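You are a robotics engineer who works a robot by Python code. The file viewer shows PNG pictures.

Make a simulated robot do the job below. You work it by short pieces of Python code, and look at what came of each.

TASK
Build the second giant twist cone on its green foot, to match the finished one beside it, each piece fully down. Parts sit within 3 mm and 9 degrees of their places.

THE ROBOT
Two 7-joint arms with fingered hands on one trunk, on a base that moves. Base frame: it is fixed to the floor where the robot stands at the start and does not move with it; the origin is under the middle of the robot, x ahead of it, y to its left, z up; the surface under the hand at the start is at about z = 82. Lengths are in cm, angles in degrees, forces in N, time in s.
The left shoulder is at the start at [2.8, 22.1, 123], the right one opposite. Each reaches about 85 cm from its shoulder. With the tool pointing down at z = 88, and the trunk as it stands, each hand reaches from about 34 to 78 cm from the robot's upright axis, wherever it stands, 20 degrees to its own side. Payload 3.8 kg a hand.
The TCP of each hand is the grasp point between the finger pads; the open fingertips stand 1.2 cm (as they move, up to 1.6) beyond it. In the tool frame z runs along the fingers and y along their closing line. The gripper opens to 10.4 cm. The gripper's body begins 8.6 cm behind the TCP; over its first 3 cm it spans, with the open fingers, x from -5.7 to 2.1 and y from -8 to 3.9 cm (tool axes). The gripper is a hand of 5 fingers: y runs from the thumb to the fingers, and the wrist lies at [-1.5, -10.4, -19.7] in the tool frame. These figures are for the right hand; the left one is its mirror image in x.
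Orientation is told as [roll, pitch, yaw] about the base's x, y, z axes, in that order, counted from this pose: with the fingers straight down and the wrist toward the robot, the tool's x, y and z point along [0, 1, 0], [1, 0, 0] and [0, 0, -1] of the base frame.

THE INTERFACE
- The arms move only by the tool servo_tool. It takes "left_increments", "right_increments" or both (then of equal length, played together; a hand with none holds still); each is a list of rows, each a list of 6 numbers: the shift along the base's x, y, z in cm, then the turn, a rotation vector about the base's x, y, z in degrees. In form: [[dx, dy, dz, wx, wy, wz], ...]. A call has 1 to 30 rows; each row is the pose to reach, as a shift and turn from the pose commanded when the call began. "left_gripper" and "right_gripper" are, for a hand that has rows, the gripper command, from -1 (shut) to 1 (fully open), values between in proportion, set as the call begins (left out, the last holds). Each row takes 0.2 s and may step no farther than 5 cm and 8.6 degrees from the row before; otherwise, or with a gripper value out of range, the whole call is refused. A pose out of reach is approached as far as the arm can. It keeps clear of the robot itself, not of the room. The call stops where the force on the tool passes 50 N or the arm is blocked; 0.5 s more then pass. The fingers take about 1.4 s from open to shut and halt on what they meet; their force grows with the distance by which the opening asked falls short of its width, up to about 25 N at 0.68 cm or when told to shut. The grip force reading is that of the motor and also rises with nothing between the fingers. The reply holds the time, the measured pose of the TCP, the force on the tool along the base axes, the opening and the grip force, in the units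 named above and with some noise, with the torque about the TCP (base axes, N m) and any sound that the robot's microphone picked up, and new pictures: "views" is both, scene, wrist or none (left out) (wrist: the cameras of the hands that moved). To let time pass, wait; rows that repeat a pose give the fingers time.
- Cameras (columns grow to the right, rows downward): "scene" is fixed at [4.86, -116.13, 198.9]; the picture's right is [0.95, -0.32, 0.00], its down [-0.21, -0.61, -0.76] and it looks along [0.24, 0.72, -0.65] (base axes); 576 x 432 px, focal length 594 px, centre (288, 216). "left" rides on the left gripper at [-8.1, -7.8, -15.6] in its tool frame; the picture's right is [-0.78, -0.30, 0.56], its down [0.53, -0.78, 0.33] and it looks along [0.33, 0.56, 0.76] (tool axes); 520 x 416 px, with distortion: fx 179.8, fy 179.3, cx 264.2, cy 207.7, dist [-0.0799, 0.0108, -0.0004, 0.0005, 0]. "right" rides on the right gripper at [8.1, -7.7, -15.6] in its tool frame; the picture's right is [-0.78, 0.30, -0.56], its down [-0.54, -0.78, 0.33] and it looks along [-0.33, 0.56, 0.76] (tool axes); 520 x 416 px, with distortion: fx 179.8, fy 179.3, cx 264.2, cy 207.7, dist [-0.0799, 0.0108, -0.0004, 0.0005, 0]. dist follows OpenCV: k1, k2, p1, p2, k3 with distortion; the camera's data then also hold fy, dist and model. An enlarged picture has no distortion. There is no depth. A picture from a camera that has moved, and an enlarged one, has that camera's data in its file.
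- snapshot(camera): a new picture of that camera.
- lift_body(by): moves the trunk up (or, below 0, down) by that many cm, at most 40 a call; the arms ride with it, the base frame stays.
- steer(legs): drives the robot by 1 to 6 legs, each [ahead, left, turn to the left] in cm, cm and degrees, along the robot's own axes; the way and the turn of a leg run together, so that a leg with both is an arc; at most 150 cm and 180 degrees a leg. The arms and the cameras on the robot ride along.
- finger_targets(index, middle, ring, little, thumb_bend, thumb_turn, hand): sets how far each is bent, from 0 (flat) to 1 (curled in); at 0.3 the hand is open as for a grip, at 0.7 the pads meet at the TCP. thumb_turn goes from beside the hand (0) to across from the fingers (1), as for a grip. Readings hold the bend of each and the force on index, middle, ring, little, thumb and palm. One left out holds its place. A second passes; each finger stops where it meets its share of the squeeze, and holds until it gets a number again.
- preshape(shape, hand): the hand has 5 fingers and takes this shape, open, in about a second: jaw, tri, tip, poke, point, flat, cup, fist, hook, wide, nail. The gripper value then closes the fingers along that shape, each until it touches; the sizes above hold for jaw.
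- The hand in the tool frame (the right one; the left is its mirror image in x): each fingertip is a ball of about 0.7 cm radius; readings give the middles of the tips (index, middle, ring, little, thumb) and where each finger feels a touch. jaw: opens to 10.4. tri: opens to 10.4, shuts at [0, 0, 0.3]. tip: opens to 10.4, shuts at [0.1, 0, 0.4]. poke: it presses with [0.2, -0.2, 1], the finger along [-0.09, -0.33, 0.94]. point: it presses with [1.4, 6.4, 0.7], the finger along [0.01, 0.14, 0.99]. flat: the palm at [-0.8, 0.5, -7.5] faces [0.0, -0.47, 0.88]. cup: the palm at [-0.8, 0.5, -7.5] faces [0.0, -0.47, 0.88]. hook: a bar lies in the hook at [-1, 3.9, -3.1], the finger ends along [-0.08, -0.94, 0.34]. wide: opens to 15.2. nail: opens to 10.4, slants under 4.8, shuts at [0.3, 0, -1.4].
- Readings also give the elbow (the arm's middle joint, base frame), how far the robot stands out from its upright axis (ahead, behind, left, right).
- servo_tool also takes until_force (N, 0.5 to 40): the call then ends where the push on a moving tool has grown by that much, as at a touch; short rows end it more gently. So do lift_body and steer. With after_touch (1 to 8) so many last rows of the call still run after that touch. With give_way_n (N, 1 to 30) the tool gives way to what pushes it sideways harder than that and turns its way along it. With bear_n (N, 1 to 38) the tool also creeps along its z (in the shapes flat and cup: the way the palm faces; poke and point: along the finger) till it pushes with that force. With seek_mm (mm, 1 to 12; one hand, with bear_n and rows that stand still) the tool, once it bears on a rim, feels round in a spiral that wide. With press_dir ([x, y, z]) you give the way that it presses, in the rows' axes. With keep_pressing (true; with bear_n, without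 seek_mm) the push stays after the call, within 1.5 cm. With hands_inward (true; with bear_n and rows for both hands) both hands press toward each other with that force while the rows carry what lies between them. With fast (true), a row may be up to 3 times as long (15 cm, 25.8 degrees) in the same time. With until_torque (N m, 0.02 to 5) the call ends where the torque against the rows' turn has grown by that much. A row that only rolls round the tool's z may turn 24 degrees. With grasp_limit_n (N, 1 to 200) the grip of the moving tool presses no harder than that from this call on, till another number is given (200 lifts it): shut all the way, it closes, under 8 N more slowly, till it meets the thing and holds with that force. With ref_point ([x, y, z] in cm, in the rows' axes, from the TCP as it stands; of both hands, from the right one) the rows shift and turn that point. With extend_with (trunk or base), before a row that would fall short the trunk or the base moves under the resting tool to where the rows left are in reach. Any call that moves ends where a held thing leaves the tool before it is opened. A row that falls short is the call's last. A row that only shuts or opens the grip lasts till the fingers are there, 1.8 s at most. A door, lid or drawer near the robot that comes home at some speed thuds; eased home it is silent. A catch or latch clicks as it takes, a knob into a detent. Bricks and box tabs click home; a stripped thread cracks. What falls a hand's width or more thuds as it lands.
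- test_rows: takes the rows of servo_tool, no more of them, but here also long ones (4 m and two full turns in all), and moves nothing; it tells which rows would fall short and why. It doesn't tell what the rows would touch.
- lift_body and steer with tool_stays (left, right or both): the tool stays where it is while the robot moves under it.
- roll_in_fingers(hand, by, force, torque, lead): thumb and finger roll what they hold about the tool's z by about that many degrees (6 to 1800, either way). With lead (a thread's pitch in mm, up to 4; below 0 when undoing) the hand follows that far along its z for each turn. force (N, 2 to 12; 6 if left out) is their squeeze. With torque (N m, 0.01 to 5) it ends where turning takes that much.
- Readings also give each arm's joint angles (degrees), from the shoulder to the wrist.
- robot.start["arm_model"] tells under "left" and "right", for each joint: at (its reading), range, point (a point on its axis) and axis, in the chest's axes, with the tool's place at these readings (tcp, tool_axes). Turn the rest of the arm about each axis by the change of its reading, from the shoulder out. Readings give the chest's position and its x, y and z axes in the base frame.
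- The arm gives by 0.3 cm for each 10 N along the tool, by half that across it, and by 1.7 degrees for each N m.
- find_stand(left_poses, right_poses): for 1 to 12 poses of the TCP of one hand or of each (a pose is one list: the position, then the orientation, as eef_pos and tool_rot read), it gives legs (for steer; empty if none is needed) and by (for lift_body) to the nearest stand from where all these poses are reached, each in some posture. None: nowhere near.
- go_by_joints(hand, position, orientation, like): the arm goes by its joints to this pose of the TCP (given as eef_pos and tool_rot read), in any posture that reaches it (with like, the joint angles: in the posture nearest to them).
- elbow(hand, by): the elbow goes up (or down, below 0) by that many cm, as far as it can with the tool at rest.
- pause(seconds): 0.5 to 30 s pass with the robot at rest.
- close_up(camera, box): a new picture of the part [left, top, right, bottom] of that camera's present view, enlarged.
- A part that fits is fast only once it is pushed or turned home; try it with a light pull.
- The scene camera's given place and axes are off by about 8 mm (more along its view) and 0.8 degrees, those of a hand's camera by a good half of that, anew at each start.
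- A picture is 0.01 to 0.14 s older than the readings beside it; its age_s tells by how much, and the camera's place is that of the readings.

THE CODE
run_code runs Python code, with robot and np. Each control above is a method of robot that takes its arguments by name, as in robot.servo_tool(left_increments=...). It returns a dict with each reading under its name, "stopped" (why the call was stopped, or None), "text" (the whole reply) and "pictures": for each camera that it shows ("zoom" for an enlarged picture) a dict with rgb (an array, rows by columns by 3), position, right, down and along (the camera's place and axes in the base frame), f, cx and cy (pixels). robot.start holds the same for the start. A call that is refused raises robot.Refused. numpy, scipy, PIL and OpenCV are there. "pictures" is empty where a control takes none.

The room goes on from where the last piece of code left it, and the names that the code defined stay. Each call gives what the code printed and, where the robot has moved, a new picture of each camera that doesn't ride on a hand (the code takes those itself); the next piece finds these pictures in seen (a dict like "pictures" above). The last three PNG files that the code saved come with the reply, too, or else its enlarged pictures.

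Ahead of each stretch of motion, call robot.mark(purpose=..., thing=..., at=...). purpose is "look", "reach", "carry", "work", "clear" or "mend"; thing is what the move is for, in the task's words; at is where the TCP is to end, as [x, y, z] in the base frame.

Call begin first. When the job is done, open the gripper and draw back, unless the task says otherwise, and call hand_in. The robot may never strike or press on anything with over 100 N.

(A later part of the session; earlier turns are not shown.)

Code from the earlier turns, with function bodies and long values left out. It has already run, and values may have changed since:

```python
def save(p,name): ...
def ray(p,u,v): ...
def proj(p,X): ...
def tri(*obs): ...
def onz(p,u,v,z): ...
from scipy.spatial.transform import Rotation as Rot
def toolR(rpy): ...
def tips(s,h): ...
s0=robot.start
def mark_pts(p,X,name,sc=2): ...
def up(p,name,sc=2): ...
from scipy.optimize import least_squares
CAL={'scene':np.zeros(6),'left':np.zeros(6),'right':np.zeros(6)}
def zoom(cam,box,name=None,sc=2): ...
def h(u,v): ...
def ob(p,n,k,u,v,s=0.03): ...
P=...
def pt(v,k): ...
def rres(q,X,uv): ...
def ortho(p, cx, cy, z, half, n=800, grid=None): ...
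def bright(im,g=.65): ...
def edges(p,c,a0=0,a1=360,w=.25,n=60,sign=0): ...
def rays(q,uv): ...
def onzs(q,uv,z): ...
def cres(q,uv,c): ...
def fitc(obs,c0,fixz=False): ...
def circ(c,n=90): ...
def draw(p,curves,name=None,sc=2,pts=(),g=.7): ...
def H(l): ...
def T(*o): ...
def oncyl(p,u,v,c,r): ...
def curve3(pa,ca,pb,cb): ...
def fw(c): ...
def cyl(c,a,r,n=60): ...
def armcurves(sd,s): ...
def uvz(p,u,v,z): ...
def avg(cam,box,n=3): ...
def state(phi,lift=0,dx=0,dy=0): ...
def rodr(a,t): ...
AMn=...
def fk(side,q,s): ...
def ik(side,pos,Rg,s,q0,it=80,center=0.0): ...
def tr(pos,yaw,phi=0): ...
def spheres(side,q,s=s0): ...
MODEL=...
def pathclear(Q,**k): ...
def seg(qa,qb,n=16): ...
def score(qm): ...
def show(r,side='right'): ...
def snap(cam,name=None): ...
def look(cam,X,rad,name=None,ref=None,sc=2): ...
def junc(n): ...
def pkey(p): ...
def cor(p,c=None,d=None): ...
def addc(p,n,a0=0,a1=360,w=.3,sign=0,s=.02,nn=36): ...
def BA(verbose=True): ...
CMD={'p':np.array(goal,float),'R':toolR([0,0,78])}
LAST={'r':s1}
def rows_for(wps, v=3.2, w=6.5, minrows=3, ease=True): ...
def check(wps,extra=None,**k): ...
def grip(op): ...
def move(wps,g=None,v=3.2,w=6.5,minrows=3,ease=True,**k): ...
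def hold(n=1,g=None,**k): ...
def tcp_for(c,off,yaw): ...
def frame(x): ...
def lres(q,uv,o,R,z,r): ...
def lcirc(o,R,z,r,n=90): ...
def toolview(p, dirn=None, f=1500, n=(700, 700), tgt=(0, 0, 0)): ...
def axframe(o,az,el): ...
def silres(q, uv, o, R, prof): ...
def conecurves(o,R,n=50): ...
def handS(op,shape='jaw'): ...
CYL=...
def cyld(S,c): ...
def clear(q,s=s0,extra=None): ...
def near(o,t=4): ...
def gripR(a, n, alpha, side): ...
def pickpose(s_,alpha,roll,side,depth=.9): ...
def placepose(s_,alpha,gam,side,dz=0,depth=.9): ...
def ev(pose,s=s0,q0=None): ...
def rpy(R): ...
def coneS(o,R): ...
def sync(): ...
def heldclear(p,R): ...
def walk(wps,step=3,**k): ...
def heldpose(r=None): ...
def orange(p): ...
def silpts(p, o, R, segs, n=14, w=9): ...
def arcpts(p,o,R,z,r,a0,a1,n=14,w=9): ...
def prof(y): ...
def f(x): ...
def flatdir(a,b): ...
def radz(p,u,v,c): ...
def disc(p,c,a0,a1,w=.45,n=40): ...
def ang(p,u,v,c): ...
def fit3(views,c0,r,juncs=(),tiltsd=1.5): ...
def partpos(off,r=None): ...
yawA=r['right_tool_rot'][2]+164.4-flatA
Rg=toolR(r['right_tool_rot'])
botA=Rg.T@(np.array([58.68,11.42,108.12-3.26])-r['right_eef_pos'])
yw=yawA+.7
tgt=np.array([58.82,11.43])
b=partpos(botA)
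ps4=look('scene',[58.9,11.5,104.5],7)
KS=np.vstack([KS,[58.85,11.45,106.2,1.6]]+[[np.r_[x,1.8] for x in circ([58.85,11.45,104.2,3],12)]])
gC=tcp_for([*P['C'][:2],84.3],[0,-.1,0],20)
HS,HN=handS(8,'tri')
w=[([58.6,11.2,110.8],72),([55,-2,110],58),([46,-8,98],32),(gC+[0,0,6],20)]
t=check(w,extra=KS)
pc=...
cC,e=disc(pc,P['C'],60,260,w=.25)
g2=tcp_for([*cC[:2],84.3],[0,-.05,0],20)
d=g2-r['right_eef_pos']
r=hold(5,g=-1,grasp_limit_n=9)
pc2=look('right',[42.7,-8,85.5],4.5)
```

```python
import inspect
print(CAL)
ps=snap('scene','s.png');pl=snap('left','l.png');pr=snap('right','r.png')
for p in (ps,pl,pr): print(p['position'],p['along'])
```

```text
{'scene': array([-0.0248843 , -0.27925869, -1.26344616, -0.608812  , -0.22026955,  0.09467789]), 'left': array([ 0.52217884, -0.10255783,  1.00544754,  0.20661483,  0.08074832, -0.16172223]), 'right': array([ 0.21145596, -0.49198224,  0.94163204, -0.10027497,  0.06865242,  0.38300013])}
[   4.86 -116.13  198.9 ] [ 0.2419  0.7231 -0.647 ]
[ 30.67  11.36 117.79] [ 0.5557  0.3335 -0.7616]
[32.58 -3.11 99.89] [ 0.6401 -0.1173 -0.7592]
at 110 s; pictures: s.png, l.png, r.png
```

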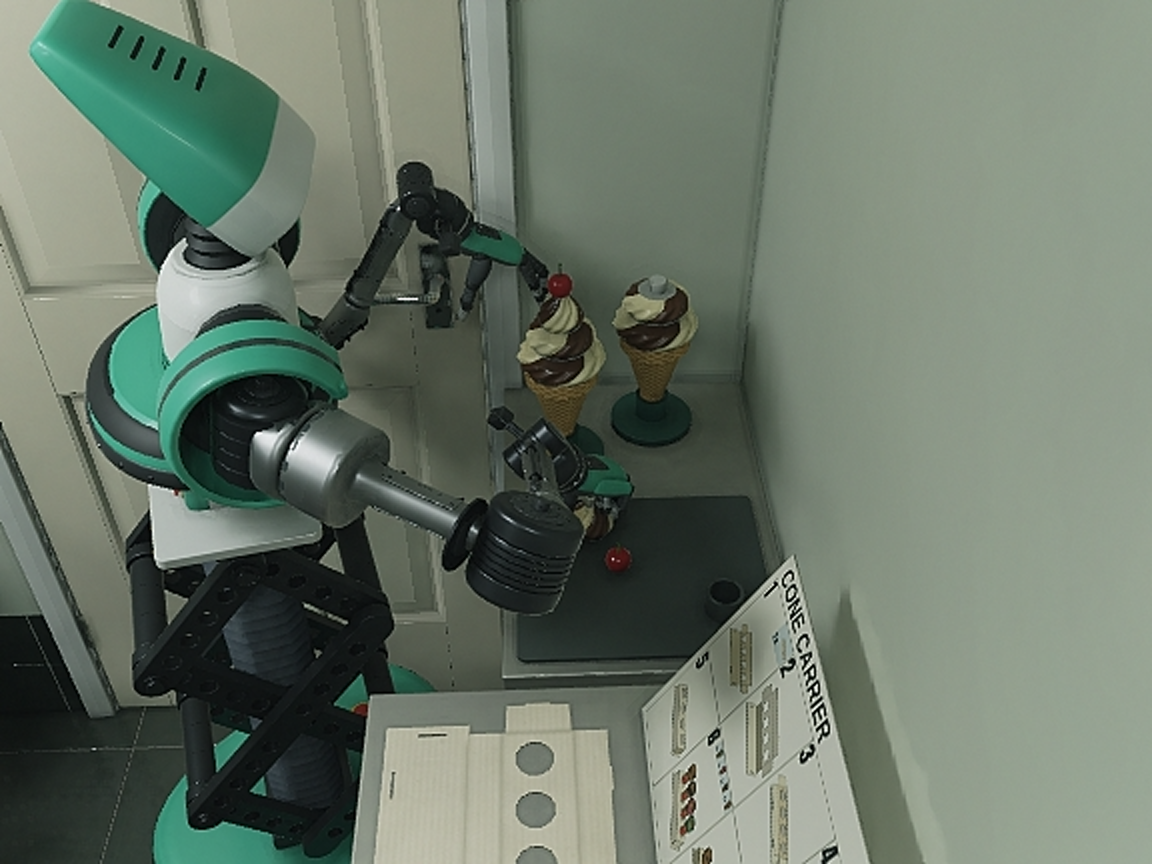

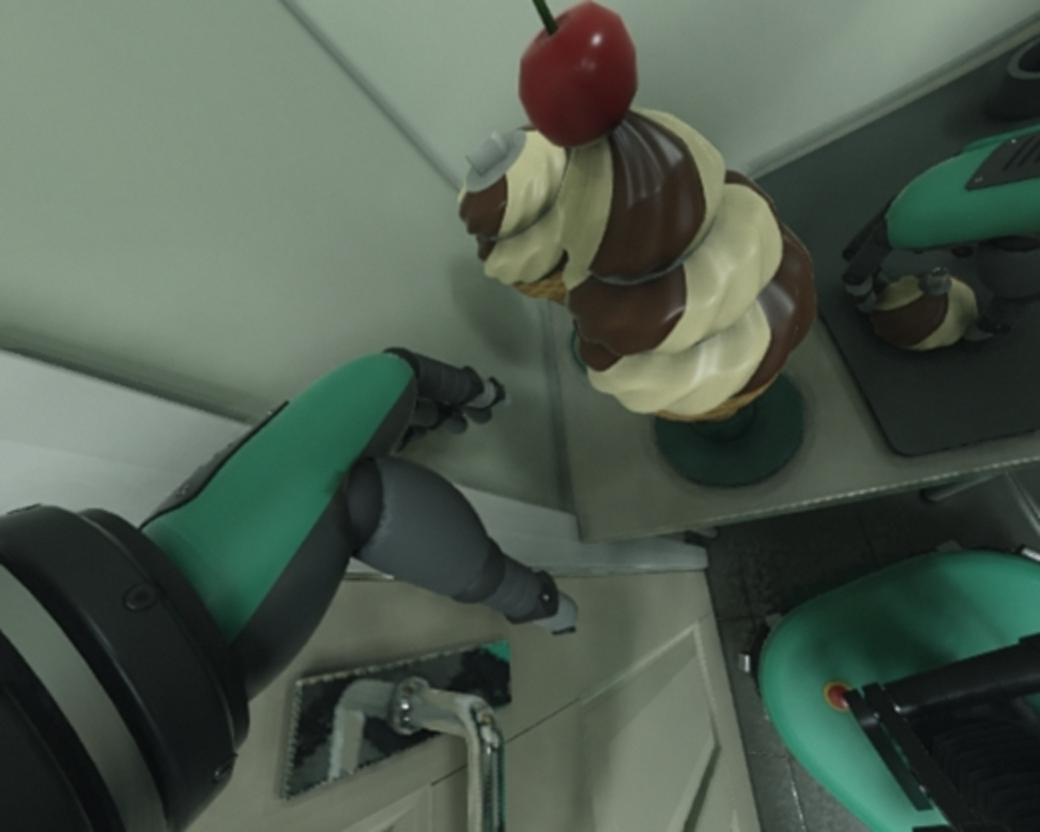

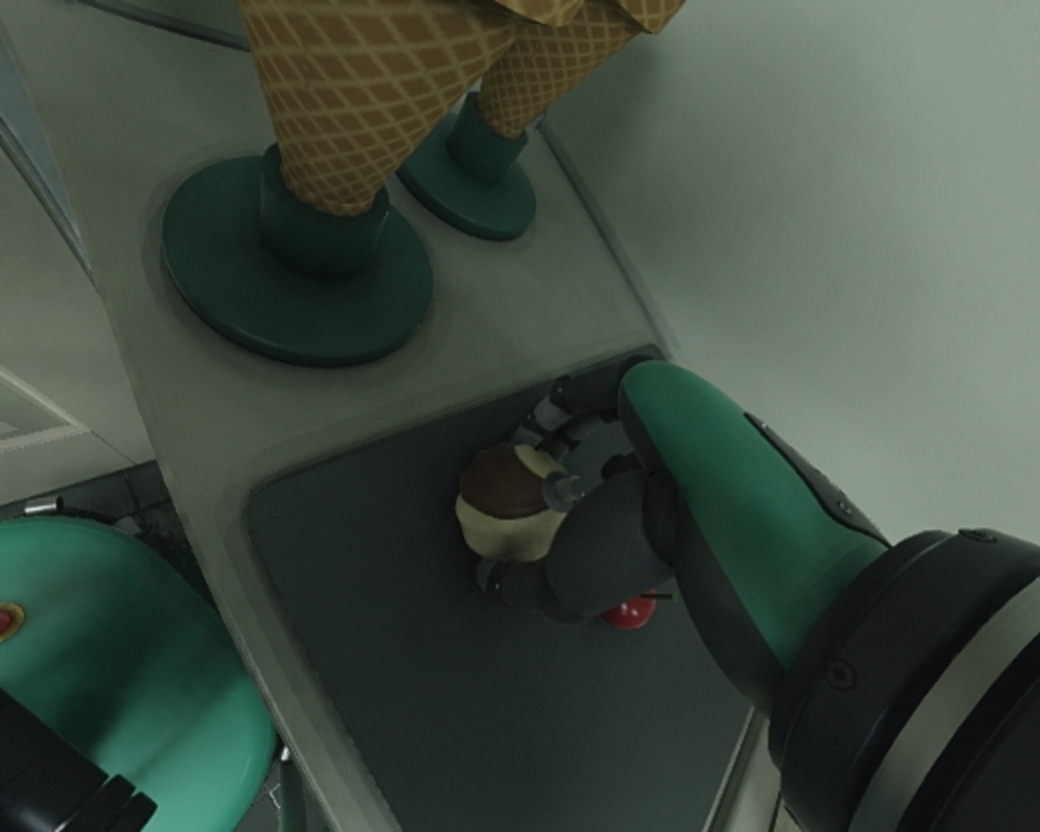

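```python
a=look('right',[42.68,-7.97,85.3],4.2,'a.png',ref=pr)
b=look('left',[42.68,-7.97,85.3],4.2,'b.png',ref=pl)
c=look('left',[43.55,8.05,108.5],4.2,'c.png',ref=pl)
```

```text
at 110 s; pictures: a.png, b.png, c.png
```

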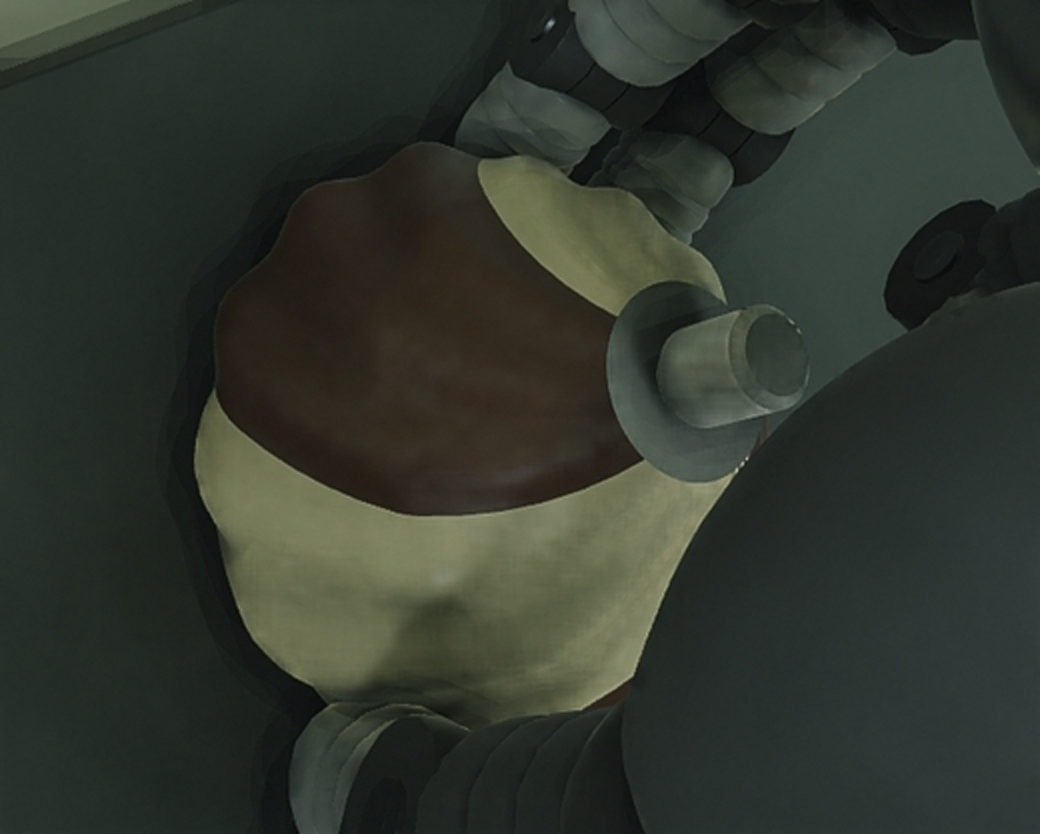

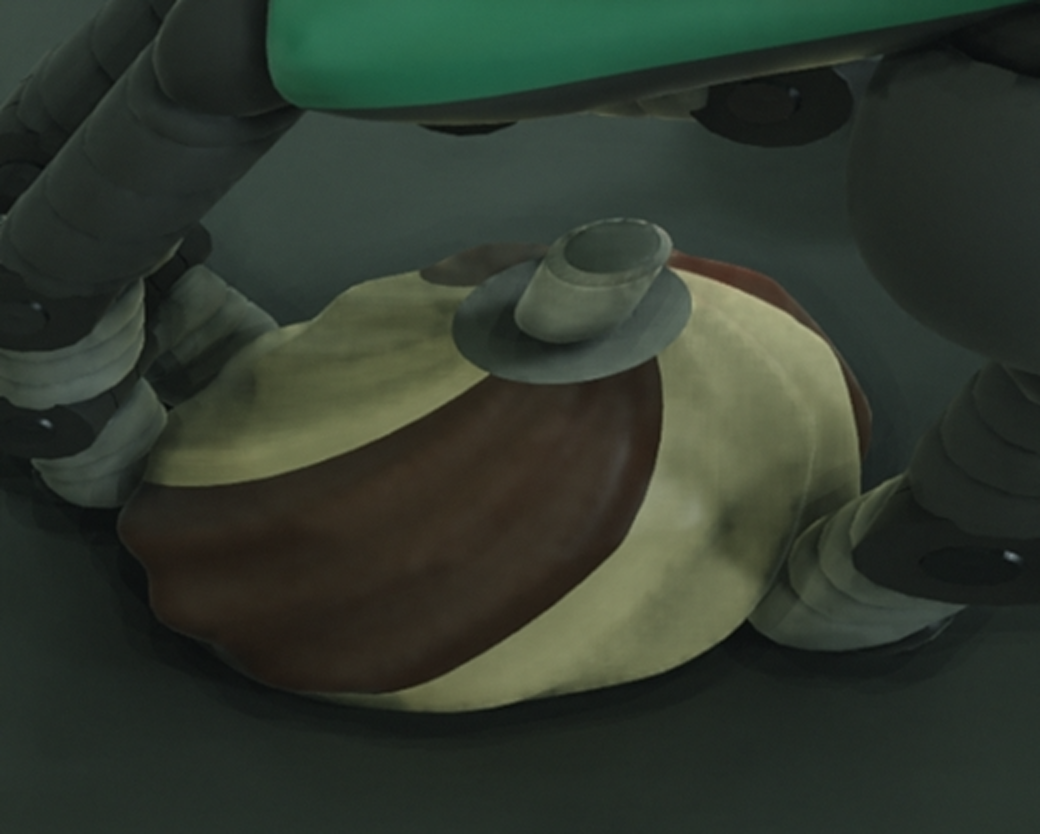

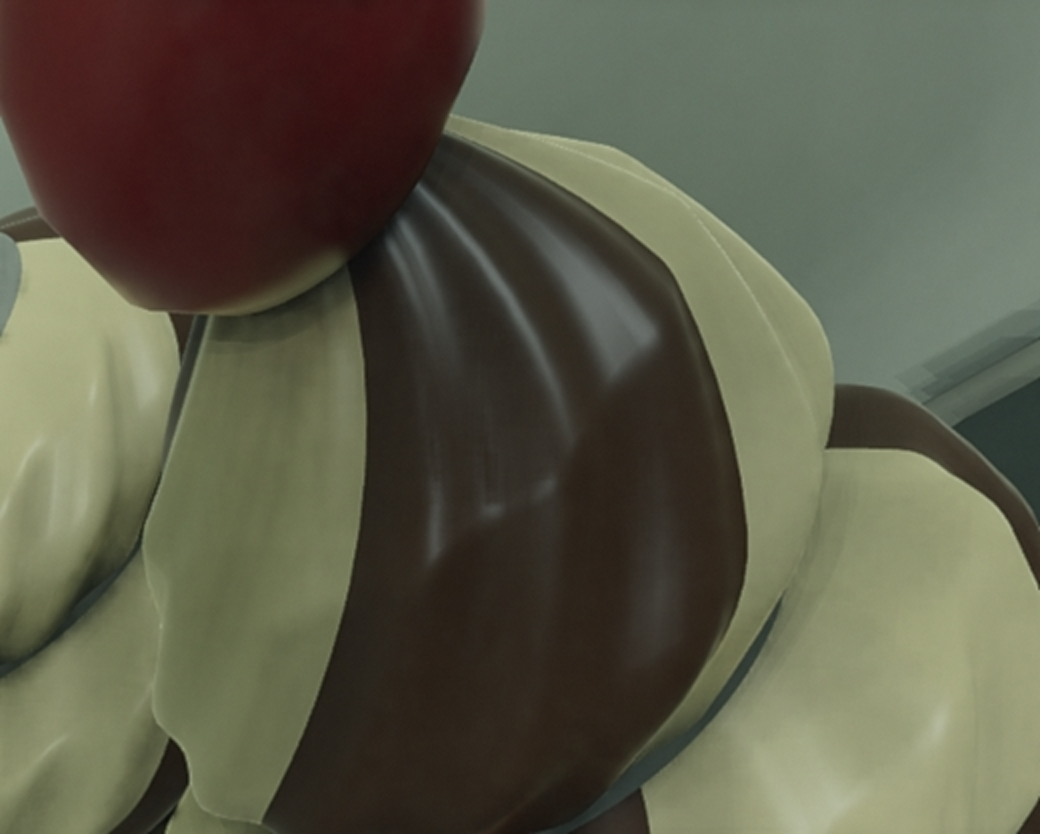

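```python
CYL.pop('C',None)
q0=np.array(LAST['r']['right_joint angles']);print(q0, AMn['right'][5])
ql=cor(pl);camL=ql['position']
offB=np.array([0,-.45,1.4])  # centre of C's underside in the tool frame
def vis(pos,Rt):
    X=pos+Rt@offB;d=camL-X;D=np.linalg.norm(d);d/=D
    inc=np.degrees(np.arccos(d@Rt[:,2]))
    ring=X+circ([0,0,0,2.0],12)@Rt.T
    uv=proj(ql,ring);z=((ring-camL)@ql['along']).min()
    xy=((ring-camL)@np.stack([ql['right'],ql['down']],1))/((ring-camL)@ql['along'])[:,None]
    m=min(uv[:,0].min(),520-uv[:,0].max(),uv[:,1].min(),416-uv[:,1].max()) if z>0 and np.linalg.norm(xy,axis=1).max()<2.2 else -99
    t=np.clip(((MODEL[:,:3]-X)@d),0,D);occ=(np.linalg.norm(MODEL[:,:3]-X-np.outer(t,d),axis=1)-MODEL[:,3]).min()
    return inc,m,occ,D
res=[]
for x in np.arange(36,58,2.):
  for y in np.arange(-20,2,2.):
    for z in np.arange(96,122,2.):
        pos=np.array([x,y,z]);inc,m,occ,D=vis(pos,toolR([0,0,60]))
        if m>8 and occ>1.8: res.append((inc,x,y,z,m,occ,D))
res.sort();print(len(res));print(np.array(res[:25]).round(1))
```

```text
[  83.    47.1 -112.8  118.2   28.   -52.2   77.4] [[ -66.  170.]
 [ -23.  147.]
 [-147.  147.]
 [   2.  144.]
 [-164.  164.]
 [-115.  115.]
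 [-172.  172.]]
131
[[117.3  54.   -4.  104.    9.5   1.9  30.9]
 [118.1  56.   -6.  102.   13.7   2.   34.3]
 [118.7  52.   -4.  104.   11.8   2.2  29.5]
 [119.4  54.   -6.  102.   15.9   2.3  32.9]
 [119.5  48.   -2.  106.    8.9   2.6  24.7]
 [120.   56.   -8.  100.   19.3   2.4  36.4]
 [120.1  54.  -10.  100.    8.8   3.4  36.2]
 [120.2  50.   -4.  104.   14.3   2.6  28.1]
 [120.6  56.  -12.   98.   13.    3.4  39.6]
 [120.8  52.   -6.  102.   18.5   2.7  31.6]
 [121.2  54.   -8.  100.   21.8   2.8  35. ]
 [121.3  52.  -10.  100.   10.5   3.8  35. ]
 [121.3  46.   -2.  106.   11.5   3.2  23.4]
 [121.6  56.  -10.   98.   24.6   2.8  38.5]
 [121.7  54.  -12.   98.   14.8   3.8  38.4]
 [121.8  48.   -4.  104.   17.1   3.2  26.9]
 [122.   56.  -14.   96.   18.2   3.8  41.9]
 [122.   52.   -4.  102.   31.7   1.9  30.5]
 [122.2  50.   -6.  102.   21.3   3.2  30.3]
 [122.4  54.   -6.  100.   33.6   2.   33.9]
 [122.5  50.  -10.  100.   12.1   4.3  33.8]
 [122.5  52.   -8.  100.   24.6   3.2  33.8]
 [122.6  56.   -8.   98.   35.2   2.1  37.4]
 [122.7  52.  -12.   98.   16.6   4.2  37.3]
 [122.8  54.  -10.   98.   27.2   3.2  37.2]]
at 110 s; pictures: none, as the robot has not moved
```

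```python
import time
t0=time.time()
HSb,HNb=HS.copy(),list(HN)
HS,HN=handS(5.4,'tri');HS=np.vstack([HS,[0,-.45,-.3,3.3]]);HN=HN+['C']
def Rtilt(yaw,az,t):
    ax=np.array([np.sin(np.radians(az)),-np.cos(np.radians(az)),0])
    return Rot.from_rotvec(ax*t,degrees=True).as_matrix()@toolR([0,0,yaw])
print(Rtilt(60,135,50)[:,2])
from scipy.spatial.transform import Slerp
def track(q,p0,Ra,p1,Rb,n=8):
    sl=Slerp([0,1],Rot.from_matrix([Ra,Rb]));Q=[];em=0;mm=99
    for t in np.arange(1,n+1)/n:
        q,e,m,_=ik('right',p0+(p1-p0)*t,sl(t).as_matrix(),s0,q,it=25);Q.append(q);em=max(em,e);mm=min(mm,m)
    return np.array(Q),em,mm
pUp=np.array([43.5,-8.5,92.]);RUp=toolR([0,0,25])
Qa,_,_=track(q0,CMD['p'],CMD['R'],pUp,RUp,3)
out=[]
for pos in [(54,-4.5,103.5),(50,-4.5,103.5),(46,-2.5,105),(42,-3,103),(54,-10,99)]:
    pos=np.array(pos,float)
    for yaw in [0,20,40,60,80,100]:
        for daz in [-25,0,25]:
            az=np.degrees(np.arctan2(*(camL-pos)[[1,0]]))+daz
            for t in range(44,70,2):
                Rt=Rtilt(yaw,az,t);inc,m,occ,D=vis(pos,Rt)
                if inc<=70: break
            Q,e,mm=track(Qa[-1],pUp,RUp,pos,Rt)
            o=clear(Q[-1],extra=KS);k=min(o,key=lambda k:o[k][0])
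            out.append((np.abs(np.diff(np.vstack([Qa[-1],Q]),axis=0)).sum(),pos,yaw,round(az),t,round(inc),round(m),round(occ,1),round(e,2),round(mm),k,o[k],Q[-1].round(0)))
out.sort(key=lambda x:x[0])
for o in out:
    if o[8]<.1 and o[11][0]>1: print(round(o[0]),*o[1:])
print(time.time()-t0)
```

```text
[-0.54167522  0.54167522 -0.64278761]
125 [ 42.  -3. 103.] 0 102 66 69 29 4.0 0.0 20 model (2.9, 'C') [  86.   68. -102.  124.   88.  -12.   72.]
125 [ 46.   -2.5 105. ] 0 112 58 69 31 2.9 0.0 22 model (3.2, 'C') [ 91.  58. -96. 112. 105. -33.  62.]
137 [ 42.  -3. 103.] 0 127 62 69 10 4.3 0.0 22 model (2.9, 'C') [ 90.  56. -96. 108. 118. -46.  54.]
149 [ 50.   -4.5 103.5] 0 115 56 69 24 2.5 0.0 23 model (5.6, 'C') [ 90.  53. -95. 100. 113. -39.  50.]
158 [ 46.   -2.5 105. ] 0 137 54 69 24 3.2 0.0 23 model (3.2, 'C') [ 96.  43. -94.  94. 116. -62.  55.]
174 [ 54.   -4.5 103.5] 0 120 52 70 18 1.7 0.0 24 front (6.5, 'palm') [ 91.  44. -93.  86. 115. -49.  46.]
187 [ 50.   -4.5 103.5] 0 140 52 69 18 2.7 0.0 24 model (5.7, 'C') [ 95.  38. -95.  82. 117. -67.  48.]
198 [ 46.   -2.5 105. ] 20 137 54 69 24 3.2 0.0 23 model (3.3, 'C') [ 92.  47. -93.  94. 125. -54.  30.]
203 [ 42.  -3. 103.] 0 152 66 69 -10 4.7 0.0 24 model (2.8, 'tip') [ 94.  37. -97.  85. 126. -76.  51.]
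205 [ 42.  -3. 103.] 20 127 62 69 7 4.4 0.0 22 model (2.6, 'tip') [ 84.  58. -93. 107. 131. -39.  22.]
206 [ 54. -10.  99.] 0 112 56 70 26 3.1 0.0 24 front (5.6, 'palm') [ 84.  53. -94.  88. 124. -38.  30.]
207 [ 46.   -2.5 105. ] 20 112 58 70 32 2.9 0.01 21 model (3.2, 'C') [ 83.  59. -92. 109. 125. -26.  22.]
221 [ 54.   -4.5 103.5] 0 145 48 70 12 1.9 0.0 25 front (4.4, 'j6') [ 96.  28. -95.  66. 115. -73.  43.]
222 [ 54. -10.  99.] 0 137 52 70 21 3.2 0.0 25 front (3.4, 'j6') [ 91.  39. -96.  70. 121. -65.  34.]
227 [ 42.  -3. 103.] 20 152 66 69 -12 4.8 0.01 24 model (2.0, 'tip') [ 90.  41. -95.  86. 133. -69.  29.]
230 [ 50.   -4.5 103.5] 20 140 52 69 18 2.8 0.0 24 model (5.8, 'C') [ 91.  41. -93.  81. 126. -60.  23.]
231 [ 50.   -4.5 103.5] 20 115 56 69 25 2.5 0.01 23 model (5.7, 'C') [ 82.  54. -90.  97. 130. -34.  14.]
232 [ 46.   -2.5 105. ] 0 162 58 69 8 3.5 0.0 24 model (3.2, 'C') [ 98.  25. -97.  71. 120. -88.  50.]
250 [ 46.   -2.5 105. ] 20 162 58 70 6 3.5 0.01 24 model (3.0, 'tip') [ 96.  29. -95.  72. 127. -81.  30.]
250 [ 54.   -4.5 103.5] 20 120 54 68 18 1.8 0.01 24 front (5.9, 'palm') [ 84.  45. -89.  83. 131. -44.  13.]
260 [ 54.   -4.5 103.5] 20 145 48 70 12 2.0 0.0 25 front (3.5, 'j6') [ 93.  31. -93.  66. 124. -68.  19.]
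262 [ 50.   -4.5 103.5] 0 165 56 69 5 3.0 0.01 23 front (3.9, 'j6') [ 97.  18. -98.  56. 118. -92.  41.]
268 [ 46.   -2.5 105. ] 40 137 54 69 26 3.2 0.01 23 model (3.3, 'C') [ 86.  47. -90.  90. 138. -53.   1.]
279 [ 54. -10.  99.] 20 137 52 70 21 3.3 0.01 25 front (2.8, 'j6') [ 86.  40. -94.  67. 132. -62.   8.]
280 [ 42.  -3. 103.] 40 152 66 69 -11 4.8 0.01 21 model (1.7, 'tip') [ 84.  42. -92.  83. 143. -67.   5.]
283 [ 50.   -4.5 103.5] 20 165 56 69 4 3.0 0.01 25 front (3.0, 'j6') [ 95.  22. -96.  57. 126. -86.  22.]
292 [ 46.   -2.5 105. ] 40 162 58 70 6 3.6 0.01 24 model (2.6, 'tip') [ 92.  30. -93.  69. 136. -78.   8.]
296 [ 42.  -3. 103.] 40 127 62 69 8 4.4 0.01 16 model (2.6, 'tip') [ 75.  57. -87. 102. 148. -41. -12.]
296 [ 42.  -3. 103.] 20 102 66 69 30 4.0 0.01 20 model (2.9, 'C') [ 59.  67. -77. 120. 137. -12.  -1.]
298 [ 50.   -4.5 103.5] 40 140 52 69 18 2.8 0.01 24 model (5.8, 'C') [ 86.  41. -90.  76. 138. -61.  -4.]
298 [ 54. -10.  99.] 20 112 56 70 27 3.1 0.01 23 front (5.1, 'palm') [ 75.  53. -87.  84. 141. -39.  -5.]
308 [ 54.   -4.5 103.5] 0 170 52 70 1 2.1 0.01 18 front (1.6, 'j6') [ 97.   5. -99.  33. 113. -97.  31.]
318 [ 46.   -2.5 105. ] 40 112 58 70 33 2.9 0.01 17 model (3.2, 'C') [ 71.  57. -80. 104. 147. -30. -20.]
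323 [ 54.   -4.5 103.5] 40 145 48 70 12 2.0 0.01 25 front (2.0, 'j6') [ 88.  30. -90.  60. 135. -69.  -6.]
330 [ 50.   -4.5 103.5] 40 165 56 69 4 3.0 0.01 25 front (1.6, 'j6') [ 91.  23. -94.  52. 134. -85.   1.]
332 [ 50.   -4.5 103.5] 40 115 56 69 26 2.5 0.01 17 model (5.8, 'C') [ 73.  52. -82.  91. 147. -39. -21.]
339 [ 54.   -4.5 103.5] 40 120 54 68 19 1.8 0.01 19 front (5.5, 'palm') [ 77.  43. -83.  76. 145. -49. -18.]
349 [ 46.   -2.5 105. ] 60 137 54 69 26 3.2 0.01 14 model (3.3, 'tip') [ 80.  44. -85.  82. 150. -59. -27.]
349 [ 42.  -3. 103.] 60 152 66 69 -12 4.8 0.01 11 model (1.7, 'tip') [ 79.  40. -89.  77. 153. -71. -18.]
352 [ 42.  -3. 103.] 60 102 66 69 32 3.9 0.03 0 model (2.9, 'C') [ 107.   47. -143.  104.   57.   53.   61.]
352 [ 42.  -3. 103.] 80 102 66 70 35 3.8 0.01 0 model (2.9, 'C') [ 103.   43. -140.   95.   49.   67.   52.]
353 [ 46.   -2.5 105. ] 60 162 58 70 8 3.6 0.01 19 model (2.6, 'tip') [ 87.  29. -90.  63. 145. -82. -14.]
356 [ 54. -10.  99.] 40 137 52 70 22 3.3 0.01 21 front (1.5, 'j6') [ 81.  37. -89.  59. 143. -67. -19.]
371 [ 42.  -3. 103.] 100 102 66 70 37 3.7 0.01 0 model (2.8, 'C') [ 100.   37. -138.   85.   42.   78.   42.]
376 [ 50.   -4.5 103.5] 60 140 52 69 19 2.8 0.01 15 front (4.0, 'j6') [ 81.  37. -86.  67. 149. -68. -30.]
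385 [ 42.  -3. 103.] 60 127 62 69 11 4.3 0.01 4 model (2.5, 'tip') [ 67.  53. -81.  94. 160. -50. -40.]
398 [ 54. -10.  99.] 40 112 56 70 27 3.1 0.01 10 front (4.6, 'mcp') [ 68.  49. -79.  75. 154. -48. -36.]
418 [ 46.   -2.5 105. ] 60 112 58 70 34 2.9 0.01 5 model (3.2, 'C') [ 63.  53. -73.  95. 159. -43. -50.]
424 [ 42.  -3. 103.] 80 152 66 69 -7 4.7 0.01 4 model (1.6, 'tip') [ 74.  35. -86.  68. 160. -81. -39.]
425 [ 50.   -4.5 103.5] 60 115 56 69 27 2.5 0.01 6 model (5.8, 'C') [ 67.  47. -76.  81. 158. -51. -49.]
425 [ 46.   -2.5 105. ] 80 162 58 70 9 3.5 0.01 12 model (2.4, 'tip') [ 83.  23. -88.  52. 152. -91. -34.]
426 [ 54.   -4.5 103.5] 60 120 54 68 19 1.7 0.0 10 front (4.0, 'j6') [ 73.  37. -77.  65. 154. -61. -44.]
430 [ 46.   -2.5 105. ] 80 137 54 70 28 3.2 0.01 7 model (3.3, 'tip') [ 76.  38. -82.  72. 157. -71. -49.]
436 [ 42.  -3. 103.] 40 102 66 69 30 3.9 0.01 6 model (2.9, 'C') [ 40.  61. -59. 113. 158. -24. -44.]
459 [ 50.   -4.5 103.5] 80 140 52 69 21 2.7 0.0 9 front (1.8, 'j6') [ 78.  29. -83.  53. 155. -82. -52.]
468 [ 42.  -3. 103.] 80 127 62 69 12 4.3 0.01 0 model (2.6, 'tip') [ 63.  46. -76.  84. 164. -64. -61.]
499 [ 54. -10.  99.] 60 112 58 68 27 3.1 0.0 2 front (3.7, 'j6') [ 64.  41. -74.  60. 162. -65. -60.]
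502 [ 46.   -2.5 105. ] 80 112 58 70 35 2.8 0.01 1 model (3.2, 'C') [ 62.  46. -70.  85. 163. -58. -71.]
503 [ 42.  -3. 103.] 100 152 66 70 -4 4.6 0.01 0 model (2.1, 'tip') [ 71.  27. -82.  56. 164. -94. -57.]
505 [ 46.   -2.5 105. ] 100 137 54 70 29 3.1 0.01 3 model (3.2, 'tip') [ 74.  29. -80.  59. 161. -86. -68.]
509 [ 50.   -4.5 103.5] 80 115 56 70 27 2.4 0.01 2 front (5.6, 'j6') [ 66.  40. -73.  69. 162. -67. -70.]
535 [ 42.  -3. 103.] 100 127 62 69 17 4.2 0.01 0 model (2.9, 'C') [ 61.  38. -71.  73. 164. -79. -77.]
571 [ 50.   -4.5 103.5] 100 115 56 70 28 2.4 0.0 1 front (2.5, 'j6') [ 68.  30. -72.  54. 163. -85. -87.]
577 [ 46.   -2.5 105. ] 100 112 60 68 34 2.8 0.01 0 model (3.2, 'C') [ 61.  38. -68.  72. 164. -75. -88.]
4.031595468521118
at 110 s; pictures: none, as the robot has not moved
```

```python
pL=np.array([50,-4.5,103.5])
for yaw,az,t in [(10,135,57),(20,138,57),(0,130,57)]:
    Rt=Rtilt(yaw,az,t);print(yaw,rpy(Rt).round(1),np.round(vis(pL,Rt),1))
    wp=[([42.9,-8.2,87.5],20),([46,-7.5,96],rpy(Rtilt((20+yaw)/2,az,t*.35))),(pL,rpy(Rt))]
    check(wp,extra=KS)
    Q,_,_=track(Qa[-1],pUp,RUp,pL,Rt)
    Q2,e,m=track(Q[-1],pL,Rt,np.array([56,-2,113.]),toolR([0,0,60]),12)
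    Q3,e,m=track(Q2[-1],np.array([56,-2,113.]),toolR([0,0,60]),np.array([58.8,11.9,110.5]),toolR([0,0,89]),8)
    print(Q2[::3].round(0),Q3[-1].round(0),e,m,near(clear(Q3[-1],extra=KS)))
```

```text
10 [51.6 28.8 24.1] [63.9 16.9  2.7 27. ]
14 rows; every row is in reach 
  [ 89.  43. -91.  83. 124. -60.  34.] {'front': (7.5, 'j6'), 'leftwall': (23.5, 'pip'), 'table': (0.6, 'C'), 'model': (5.7, 'C'), 'poster': (15.6, 'fore'), 'larm': (13.7, 'cam'), 'extra': (8.5, 'pip'), 'cherry': (2.8, 'C'), 'stand': (14.4, 'ring'), 'foot': (14.6, 'pip'), 'mfoot': (7.3, 'C')}
[[ 92.  41. -93.  82. 124. -60.  30.]
 [ 96.  37. -92.  80. 119. -62.  19.]
 [100.  34. -91.  79. 113. -63.   8.]
 [103.  32. -90.  80. 108. -62.  -4.]] [100. -16. -81.  12. 117. -79. -62.] 0.009673713155416857 7.207749162670316 {'leftwall': (2.8, 'pip'), 'extra': (-0.3, 'C')}
20 [53.7 23.2 31.8] [63.8 15.7  2.7 27.1]
14 rows; every row is in reach 
  [ 88.  42. -90.  79. 130. -61.  21.] {'front': (6.6, 'j6'), 'leftwall': (23.0, 'pip'), 'table': (0.6, 'C'), 'model': (5.8, 'C'), 'poster': (14.7, 'fore'), 'larm': (13.9, 'cam'), 'extra': (8.2, 'pip'), 'cherry': (2.8, 'C'), 'stand': (14.4, 'ring'), 'foot': (14.6, 'pip'), 'mfoot': (7.3, 'C')}
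[[ 91.  40. -92.  79. 129. -61.  18.]
 [ 95.  37. -92.  78. 123. -62.  10.]
 [100.  34. -91.  78. 117. -62.   2.]
 [104.  32. -91.  79. 111. -62.  -6.]] [100. -16. -83.  12. 118. -79. -62.] 0.009667322739931535 7.230600755630199 {'leftwall': (2.8, 'pip'), 'extra': (-0.3, 'C')}
0 [49.7 32.6 15.4] [64.4 18.8  2.6 27. ]
14 rows; every row is in reach 
  [ 90.  45. -91.  87. 118. -58.  47.] {'front': (8.8, 'j6'), 'leftwall': (23.9, 'tip'), 'table': (0.6, 'C'), 'model': (5.7, 'C'), 'poster': (16.5, 'fore'), 'larm': (13.5, 'cam'), 'extra': (8.9, 'tip'), 'cherry': (2.8, 'C'), 'stand': (14.4, 'ring'), 'foot': (14.6, 'pip'), 'mfoot': (7.3, 'C')}
[[ 93.  43. -93.  86. 119. -58.  41.]
 [ 96.  39. -92.  83. 115. -61.  28.]
 [ 99.  35. -90.  81. 110. -63.  13.]
 [102.  32. -89.  80. 106. -63.  -1.]] [100. -16. -80.  12. 116. -79. -62.] 0.009679529007745363 7.183696412942693 {'leftwall': (2.8, 'pip'), 'extra': (-0.3, 'C')}
at 110 s; pictures: scene
```

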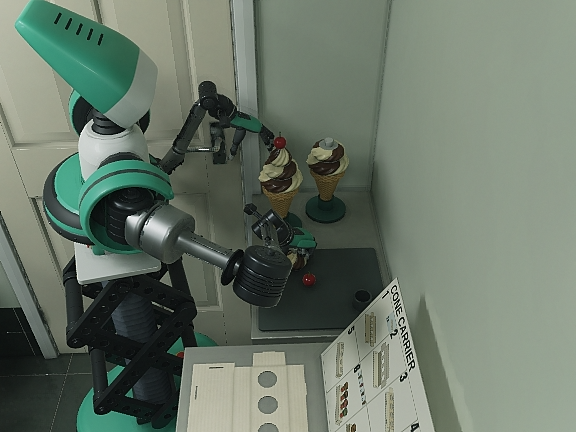

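```python
Rt=Rtilt(20,137,55);print(np.round(vis(pL,Rt),1))
wp=[([42.9,-8.2,87.5],20),([46,-7.5,96],rpy(Rtilt(20,137,19))),(pL,rpy(Rt))]
robot.mark(purpose='look',thing='top tier of the twist cone (its keyed socket)',at=[float(x) for x in pL])
r=move(wp,v=2.8,w=5.5)
pl2=snap('left')
pU=look('left',partpos(offB),3.6,'a.png',ref=pl2)
pc3=look('right',partpos(np.array([0,-.45,-1.2])),4.2,'b.png')
```

```text
[65.9 17.4  2.7 27.1]
stopped: None t 113.6
   eef_pos [50.07, -4.57, 103.51]
   tool_rot [51.9, 21.8, 31.0]
   wrist_force [-0.2, -0.4, -1.0]
   wrist_torque [-0.01, -0.05, -0.01]
   opening 5.04
   gripper_force 9.0
   finger forces [4.0, 4.9, 0.0, 0.1, 8.7, 0.0]
   fingertips [[0.83, 2.94, 0.39], [-0.92, 2.79, 0.44], [-2.59, -0.35, -6.52], [-3.72, -0.61, -6.91], [-0.02, -3.92, 0.23]]
   joint angles [87.1, 42.3, -89.3, 80.8, 127.5, -59.7, 21.5]
   elbow [26.35, -39.41, 120.72]
   chest [-1.08, -0.07, 123.18] ['right_touch: [[0.67, 2.42, 0.4], [-0.76, 2.32, 0.38], -, -, [-0.01, -3.39, 0.29]]']
   cmd [ 50.   -4.5 103.5]
at 114 s; pictures: scene, a.png, b.png
```

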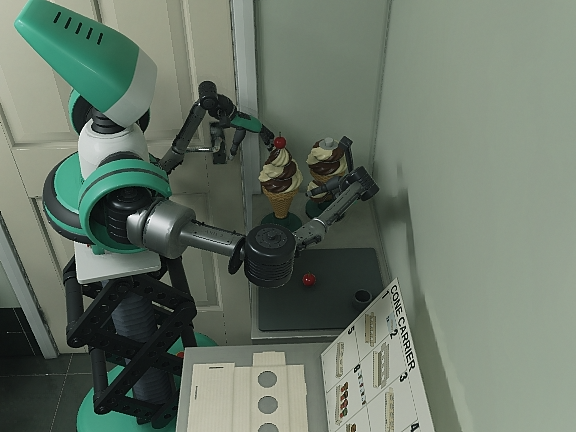

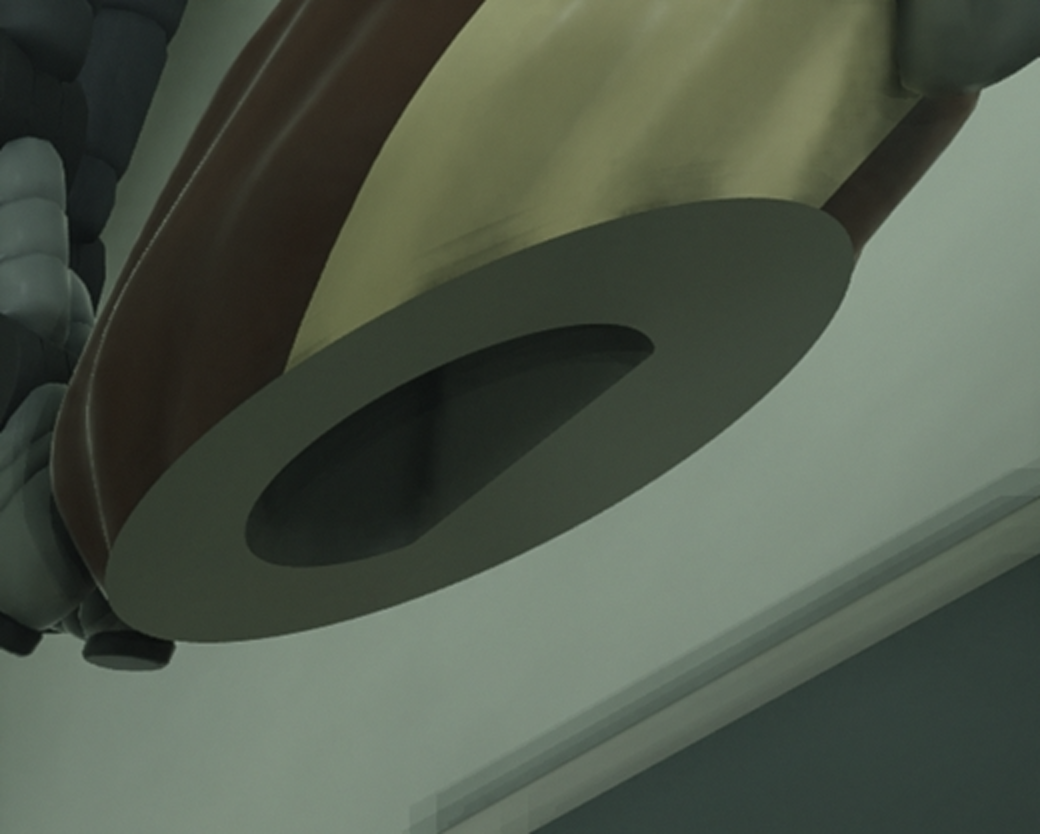

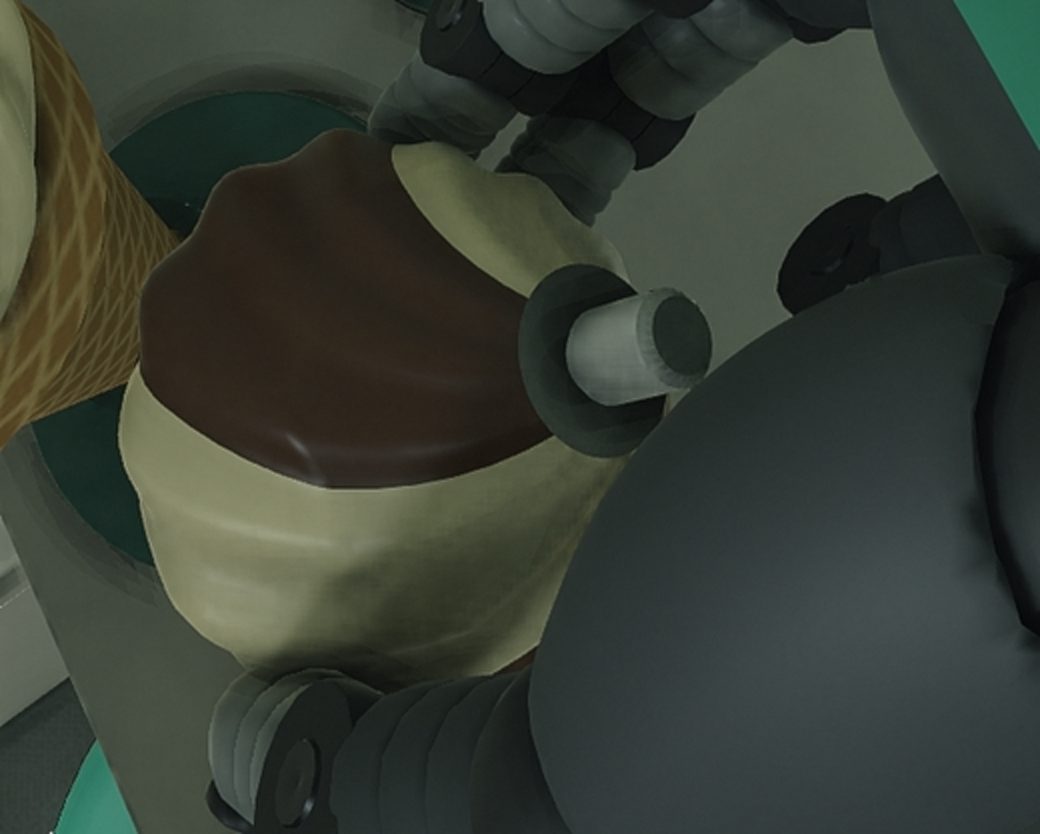

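```python
Rm=toolR(r['right_tool_rot']);pm=np.array(r['right_eef_pos']);rL=r
qU=cor(pU)
def ontool(uv,zt=1.43,R=Rm):
    d=rays(qU,np.array([h(*x) for x in uv]))@R;c=(qU['position']-pm)@R
    return c+d*((zt-c[2])/d[:,2])[:,None]
outer=[(285,372),(400,306),(520,252),(640,213),(740,198),(820,208),(853,255),(835,320),(760,405),(640,490),(500,562),(340,620),(200,642),(125,622),(105,580),(135,515),(200,440)]
inner=[(655,350),(630,329),(590,324),(520,337),(440,367),(360,410),(290,462),(252,508),(246,535),(265,560),(310,567),(360,560),(413,543)]
def cfit(X):
    s=least_squares(lambda x:np.linalg.norm(X[:,:2]-x[:2],axis=1)-x[2],np.r_[X[:,:2].mean(0),2]);return s.x.round(2),np.std(s.fun).round(3)
Xo=ontool(outer);Xi=ontool(inner);print(cfit(Xo),cfit(Xi))
# let the underside's normal vary so that the outer rim is a circle
def f(x):
    R=Rm@Rot.from_rotvec([x[3],x[4],0],degrees=True).as_matrix();X=ontool(outer,R=R);return np.r_[(np.linalg.norm(X[:,:2]-x[:2],axis=1)-x[2])/.02,x[3:]/3]
s=least_squares(f,[0,0,2.5,0,0]);print(s.x.round(2));R2=Rm@Rot.from_rotvec([s.x[3],s.x[4],0],degrees=True).as_matrix()
for R in (Rm,R2):
    Xi=ontool(inner,R=R);c=cfit(Xi)[0];a,b=Xi[0,:2],Xi[-1,:2];d=(b-a)/np.linalg.norm(b-a);n=np.array([d[1],-d[0]]);n*=np.sign(n@(a-c[:2]))
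    w=toolR([0,0,20.4])@np.r_[n,0]
    print('socket',c,'flat dist',(n@(a-c[:2])).round(2),'n tool',n.round(3),'heading at yaw 20.4:',np.degrees(np.arctan2(w[1],w[0]))%360)
```

```text
(array([-0.07, -0.35,  2.66]), np.float64(0.027)) (array([-0.07, -0.33,  1.48]), np.float64(0.016))
[-0.08 -0.34  2.64  0.17  0.49]
socket [-0.07 -0.33  1.48] flat dist 0.87 n tool [-0.932 -0.363] heading at yaw 20.4: 269.0927595284396
socket [-0.08 -0.33  1.47] flat dist 0.86 n tool [-0.935 -0.355] heading at yaw 20.4: 269.59079484516093
at 114 s; pictures: none, as the robot has not moved
```

```python
qn=np.array(r['right_joint angles']);pn=CMD['p'].copy();Rn=CMD['R'].copy()
offC=np.array([-.05,-.4,0])
best=[]
for xy in [(46,-7),(50,-8),(53,-9),(50,-12)]:
  for y1 in [-50,-35,-20,-5]:
    for dy in [90,105]:
        y2=y1+dy;y3=20.4-105+dy
        c=np.r_[xy,84.3];p1=tcp_for(c,offC,y1);p2=tcp_for(c,offC,y2);p3=tcp_for([58.83,11.44,107.45],offC,y3)
        Q1,e1,m1=track(qn,pn,Rn,p1+[0,0,5],toolR([0,0,y1]),10);Q1b,e,m=track(Q1[-1],p1+[0,0,5],toolR([0,0,y1]),p1,toolR([0,0,y1]),2)
        Q2,e2,m2=track(Q1b[-1],p1,toolR([0,0,y1]),p2,toolR([0,0,y2]),10)
        pm3=np.array([56,-2,111.]);Q3,e3,m3=track(Q2[-1],p2,toolR([0,0,y2]),pm3,toolR([0,0,y3+10]),10)
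        Q4,e4,m4=track(Q3[-1],pm3,toolR([0,0,y3+10]),p3,toolR([0,0,y3]),5)
        Q=np.vstack([qn,Q1,Q1b,Q2,Q3,Q4]);tr=np.abs(np.diff(Q,axis=0)).sum()
        cl={}
        for q in np.vstack([Q1,Q1b,Q2,Q3]):
            for k,v in clear(q,extra=KS).items():
                if k!='table' and (k not in cl or v[0]<cl[k][0]): cl[k]=v
        print(xy,y1,y2,round(y3),'travel',round(tr),'err',round(max(e1,e2,e3,e4),2),'lim',round(min(m1,m2,m3,m4)),'j6max',Q[:,5].max().round(),near(cl,3.5),'| place',near(clear(Q4[-1]),4))
```

```text
(46, -7) -50 40 5 travel 916 err 0.21 lim 0 j6max -19.0 {'model': (-4.3, 'cam'), 'cherry': (1.9, 'ring')} | place {'leftwall': (2.1, 'cam')}
(46, -7) -50 55 20 travel 1042 err 16.84 lim 0 j6max 24.0 {'model': (-4.2, 'cam'), 'extra': (2.5, 'pip'), 'cherry': (1.9, 'ring')} | place {'leftwall': (-3.8, 'pip')}
(46, -7) -35 55 5 travel 891 err 2.42 lim 0 j6max -5.0 {'model': (-4.3, 'cam'), 'cherry': (2.0, 'ring')} | place {'leftwall': (2.1, 'cam')}
(46, -7) -35 70 20 travel 968 err 16.84 lim 0 j6max 24.0 {'model': (-4.3, 'cam'), 'extra': (3.1, 'pip'), 'cherry': (2.0, 'ring'), 'mfoot': (3.4, 'tip')} | place {'leftwall': (-3.8, 'pip')}
(46, -7) -20 70 5 travel 929 err 23.5 lim 0 j6max 25.0 {'model': (-3.1, 'cam'), 'extra': (2.5, 'pip'), 'cherry': (2.7, 'ring')} | place {'leftwall': (-3.3, 'pip')}
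(46, -7) -20 85 20 travel 974 err 16.84 lim 0 j6max 24.0 {'model': (-3.1, 'cam'), 'cherry': (2.7, 'ring'), 'mfoot': (3.3, 'tip')} | place {'leftwall': (-3.8, 'pip')}
(46, -7) -5 85 5 travel 1018 err 23.5 lim 0 j6max 25.0 {'model': (-1.6, 'C'), 'extra': (2.8, 'tip'), 'mfoot': (3.2, 'tip')} | place {'leftwall': (-3.3, 'pip')}
(46, -7) -5 100 20 travel 1036 err 16.84 lim 0 j6max 35.0 {'model': (-0.3, 'cam'), 'cherry': (3.3, 'thumb'), 'mfoot': (3.3, 'tip')} | place {'leftwall': (-3.8, 'pip')}
(50, -8) -50 40 5 travel 877 err 0.35 lim 0 j6max -12.0 {'model': (-2.4, 'cam'), 'extra': (2.6, 'cam'), 'cherry': (3.2, 'ring')} | place {'leftwall': (2.1, 'cam')}
(50, -8) -50 55 20 travel 973 err 16.84 lim 0 j6max 24.0 {'model': (-2.3, 'cam'), 'extra': (1.0, 'pip'), 'cherry': (3.2, 'ring')} | place {'leftwall': (-3.8, 'pip')}
(50, -8) -35 55 5 travel 941 err 23.5 lim 0 j6max 25.0 {'model': (-4.3, 'C'), 'extra': (0.9, 'pip')} | place {'leftwall': (-3.3, 'pip')}
(50, -8) -35 70 20 travel 996 err 16.84 lim 0 j6max 24.0 {'model': (-2.3, 'cam')} | place {'leftwall': (-3.8, 'pip')}
(50, -8) -20 70 5 travel 993 err 23.5 lim 0 j6max 25.0 {'model': (-2.4, 'cam'), 'extra': (1.7, 'pip')} | place {'leftwall': (-3.3, 'pip')}
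(50, -8) -20 85 20 travel 998 err 16.84 lim 0 j6max 30.0 {'model': (-2.4, 'cam')} | place {'leftwall': (-3.8, 'pip')}
(50, -8) -5 85 5 travel 1053 err 23.5 lim 0 j6max 30.0 {'model': (-1.6, 'C'), 'extra': (2.3, 'tip')} | place {'leftwall': (-3.3, 'pip')}
(50, -8) -5 100 20 travel 1063 err 16.84 lim 0 j6max 43.0 {'model': (-1.0, 'cam')} | place {'leftwall': (-3.8, 'pip')}
(53, -9) -50 40 5 travel 854 err 1.4 lim 0 j6max -7.0 {'model': (-0.2, 'cam'), 'extra': (1.6, 'cam')} | place {'leftwall': (2.1, 'cam')}
(53, -9) -50 55 20 travel 995 err 16.84 lim 0 j6max 24.0 {'model': (-0.2, 'cam'), 'extra': (1.5, 'pip')} | place {'leftwall': (-3.8, 'pip')}
(53, -9) -35 55 5 travel 958 err 23.5 lim 0 j6max 25.0 {'model': (-2.3, 'thumb'), 'extra': (0.0, 'pip')} | place {'leftwall': (-3.3, 'pip')}
(53, -9) -35 70 20 travel 996 err 16.84 lim 0 j6max 24.0 {'model': (-0.2, 'cam')} | place {'leftwall': (-3.8, 'pip')}
(53, -9) -20 70 5 travel 1056 err 23.5 lim 0 j6max 25.0 {'model': (-1.6, 'thumb'), 'extra': (1.2, 'pip')} | place {'leftwall': (-3.3, 'pip')}
(53, -9) -20 85 20 travel 1073 err 16.84 lim 0 j6max 36.0 {'model': (-0.1, 'cam')} | place {'leftwall': (-3.8, 'pip')}
(53, -9) -5 85 5 travel 1078 err 23.5 lim 0 j6max 36.0 {'model': (-1.6, 'C'), 'extra': (2.0, 'tip')} | place {'leftwall': (-3.3, 'pip')}
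(53, -9) -5 100 20 travel 1083 err 16.84 lim 0 j6max 50.0 {'model': (0.2, 'cam')} | place {'leftwall': (-3.8, 'pip')}
(50, -12) -50 40 5 travel 876 err 0.92 lim 0 j6max -10.0 {'model': (1.4, 'cam'), 'cherry': (1.5, 'thumb')} | place {'leftwall': (2.1, 'cam')}
(50, -12) -50 55 20 travel 1005 err 16.84 lim 0 j6max 24.0 {'model': (1.4, 'cam'), 'extra': (2.7, 'pip'), 'cherry': (1.4, 'thumb')} | place {'leftwall': (-3.8, 'pip')}
(50, -12) -35 55 5 travel 959 err 23.5 lim 0 j6max 25.0 {'model': (-3.4, 'C'), 'extra': (2.3, 'tip'), 'cherry': (1.4, 'thumb')} | place {'leftwall': (-3.3, 'pip')}
(50, -12) -35 70 20 travel 1010 err 16.84 lim 0 j6max 24.0 {'model': (1.4, 'cam'), 'cherry': (1.4, 'thumb')} | place {'leftwall': (-3.8, 'pip')}
(50, -12) -20 70 5 travel 1029 err 23.5 lim 0 j6max 25.0 {'model': (-1.6, 'thumb'), 'extra': (2.7, 'pip'), 'cherry': (1.4, 'thumb')} | place {'leftwall': (-3.3, 'pip')}
(50, -12) -20 85 20 travel 1032 err 16.84 lim 0 j6max 33.0 {'model': (1.5, 'cam'), 'cherry': (1.4, 'thumb')} | place {'leftwall': (-3.8, 'pip')}
(50, -12) -5 85 5 travel 1119 err 23.5 lim 0 j6max 33.0 {'model': (-1.6, 'C'), 'extra': (3.0, 'tip'), 'cherry': (1.4, 'thumb')} | place {'leftwall': (-3.3, 'pip')}
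(50, -12) -5 100 20 travel 1143 err 16.84 lim 0 j6max 46.0 {'model': (2.9, 'cam'), 'cherry': (1.4, 'thumb')} | place {'leftwall': (-3.8, 'pip')}
at 114 s; pictures: none, as the robot has not moved
```

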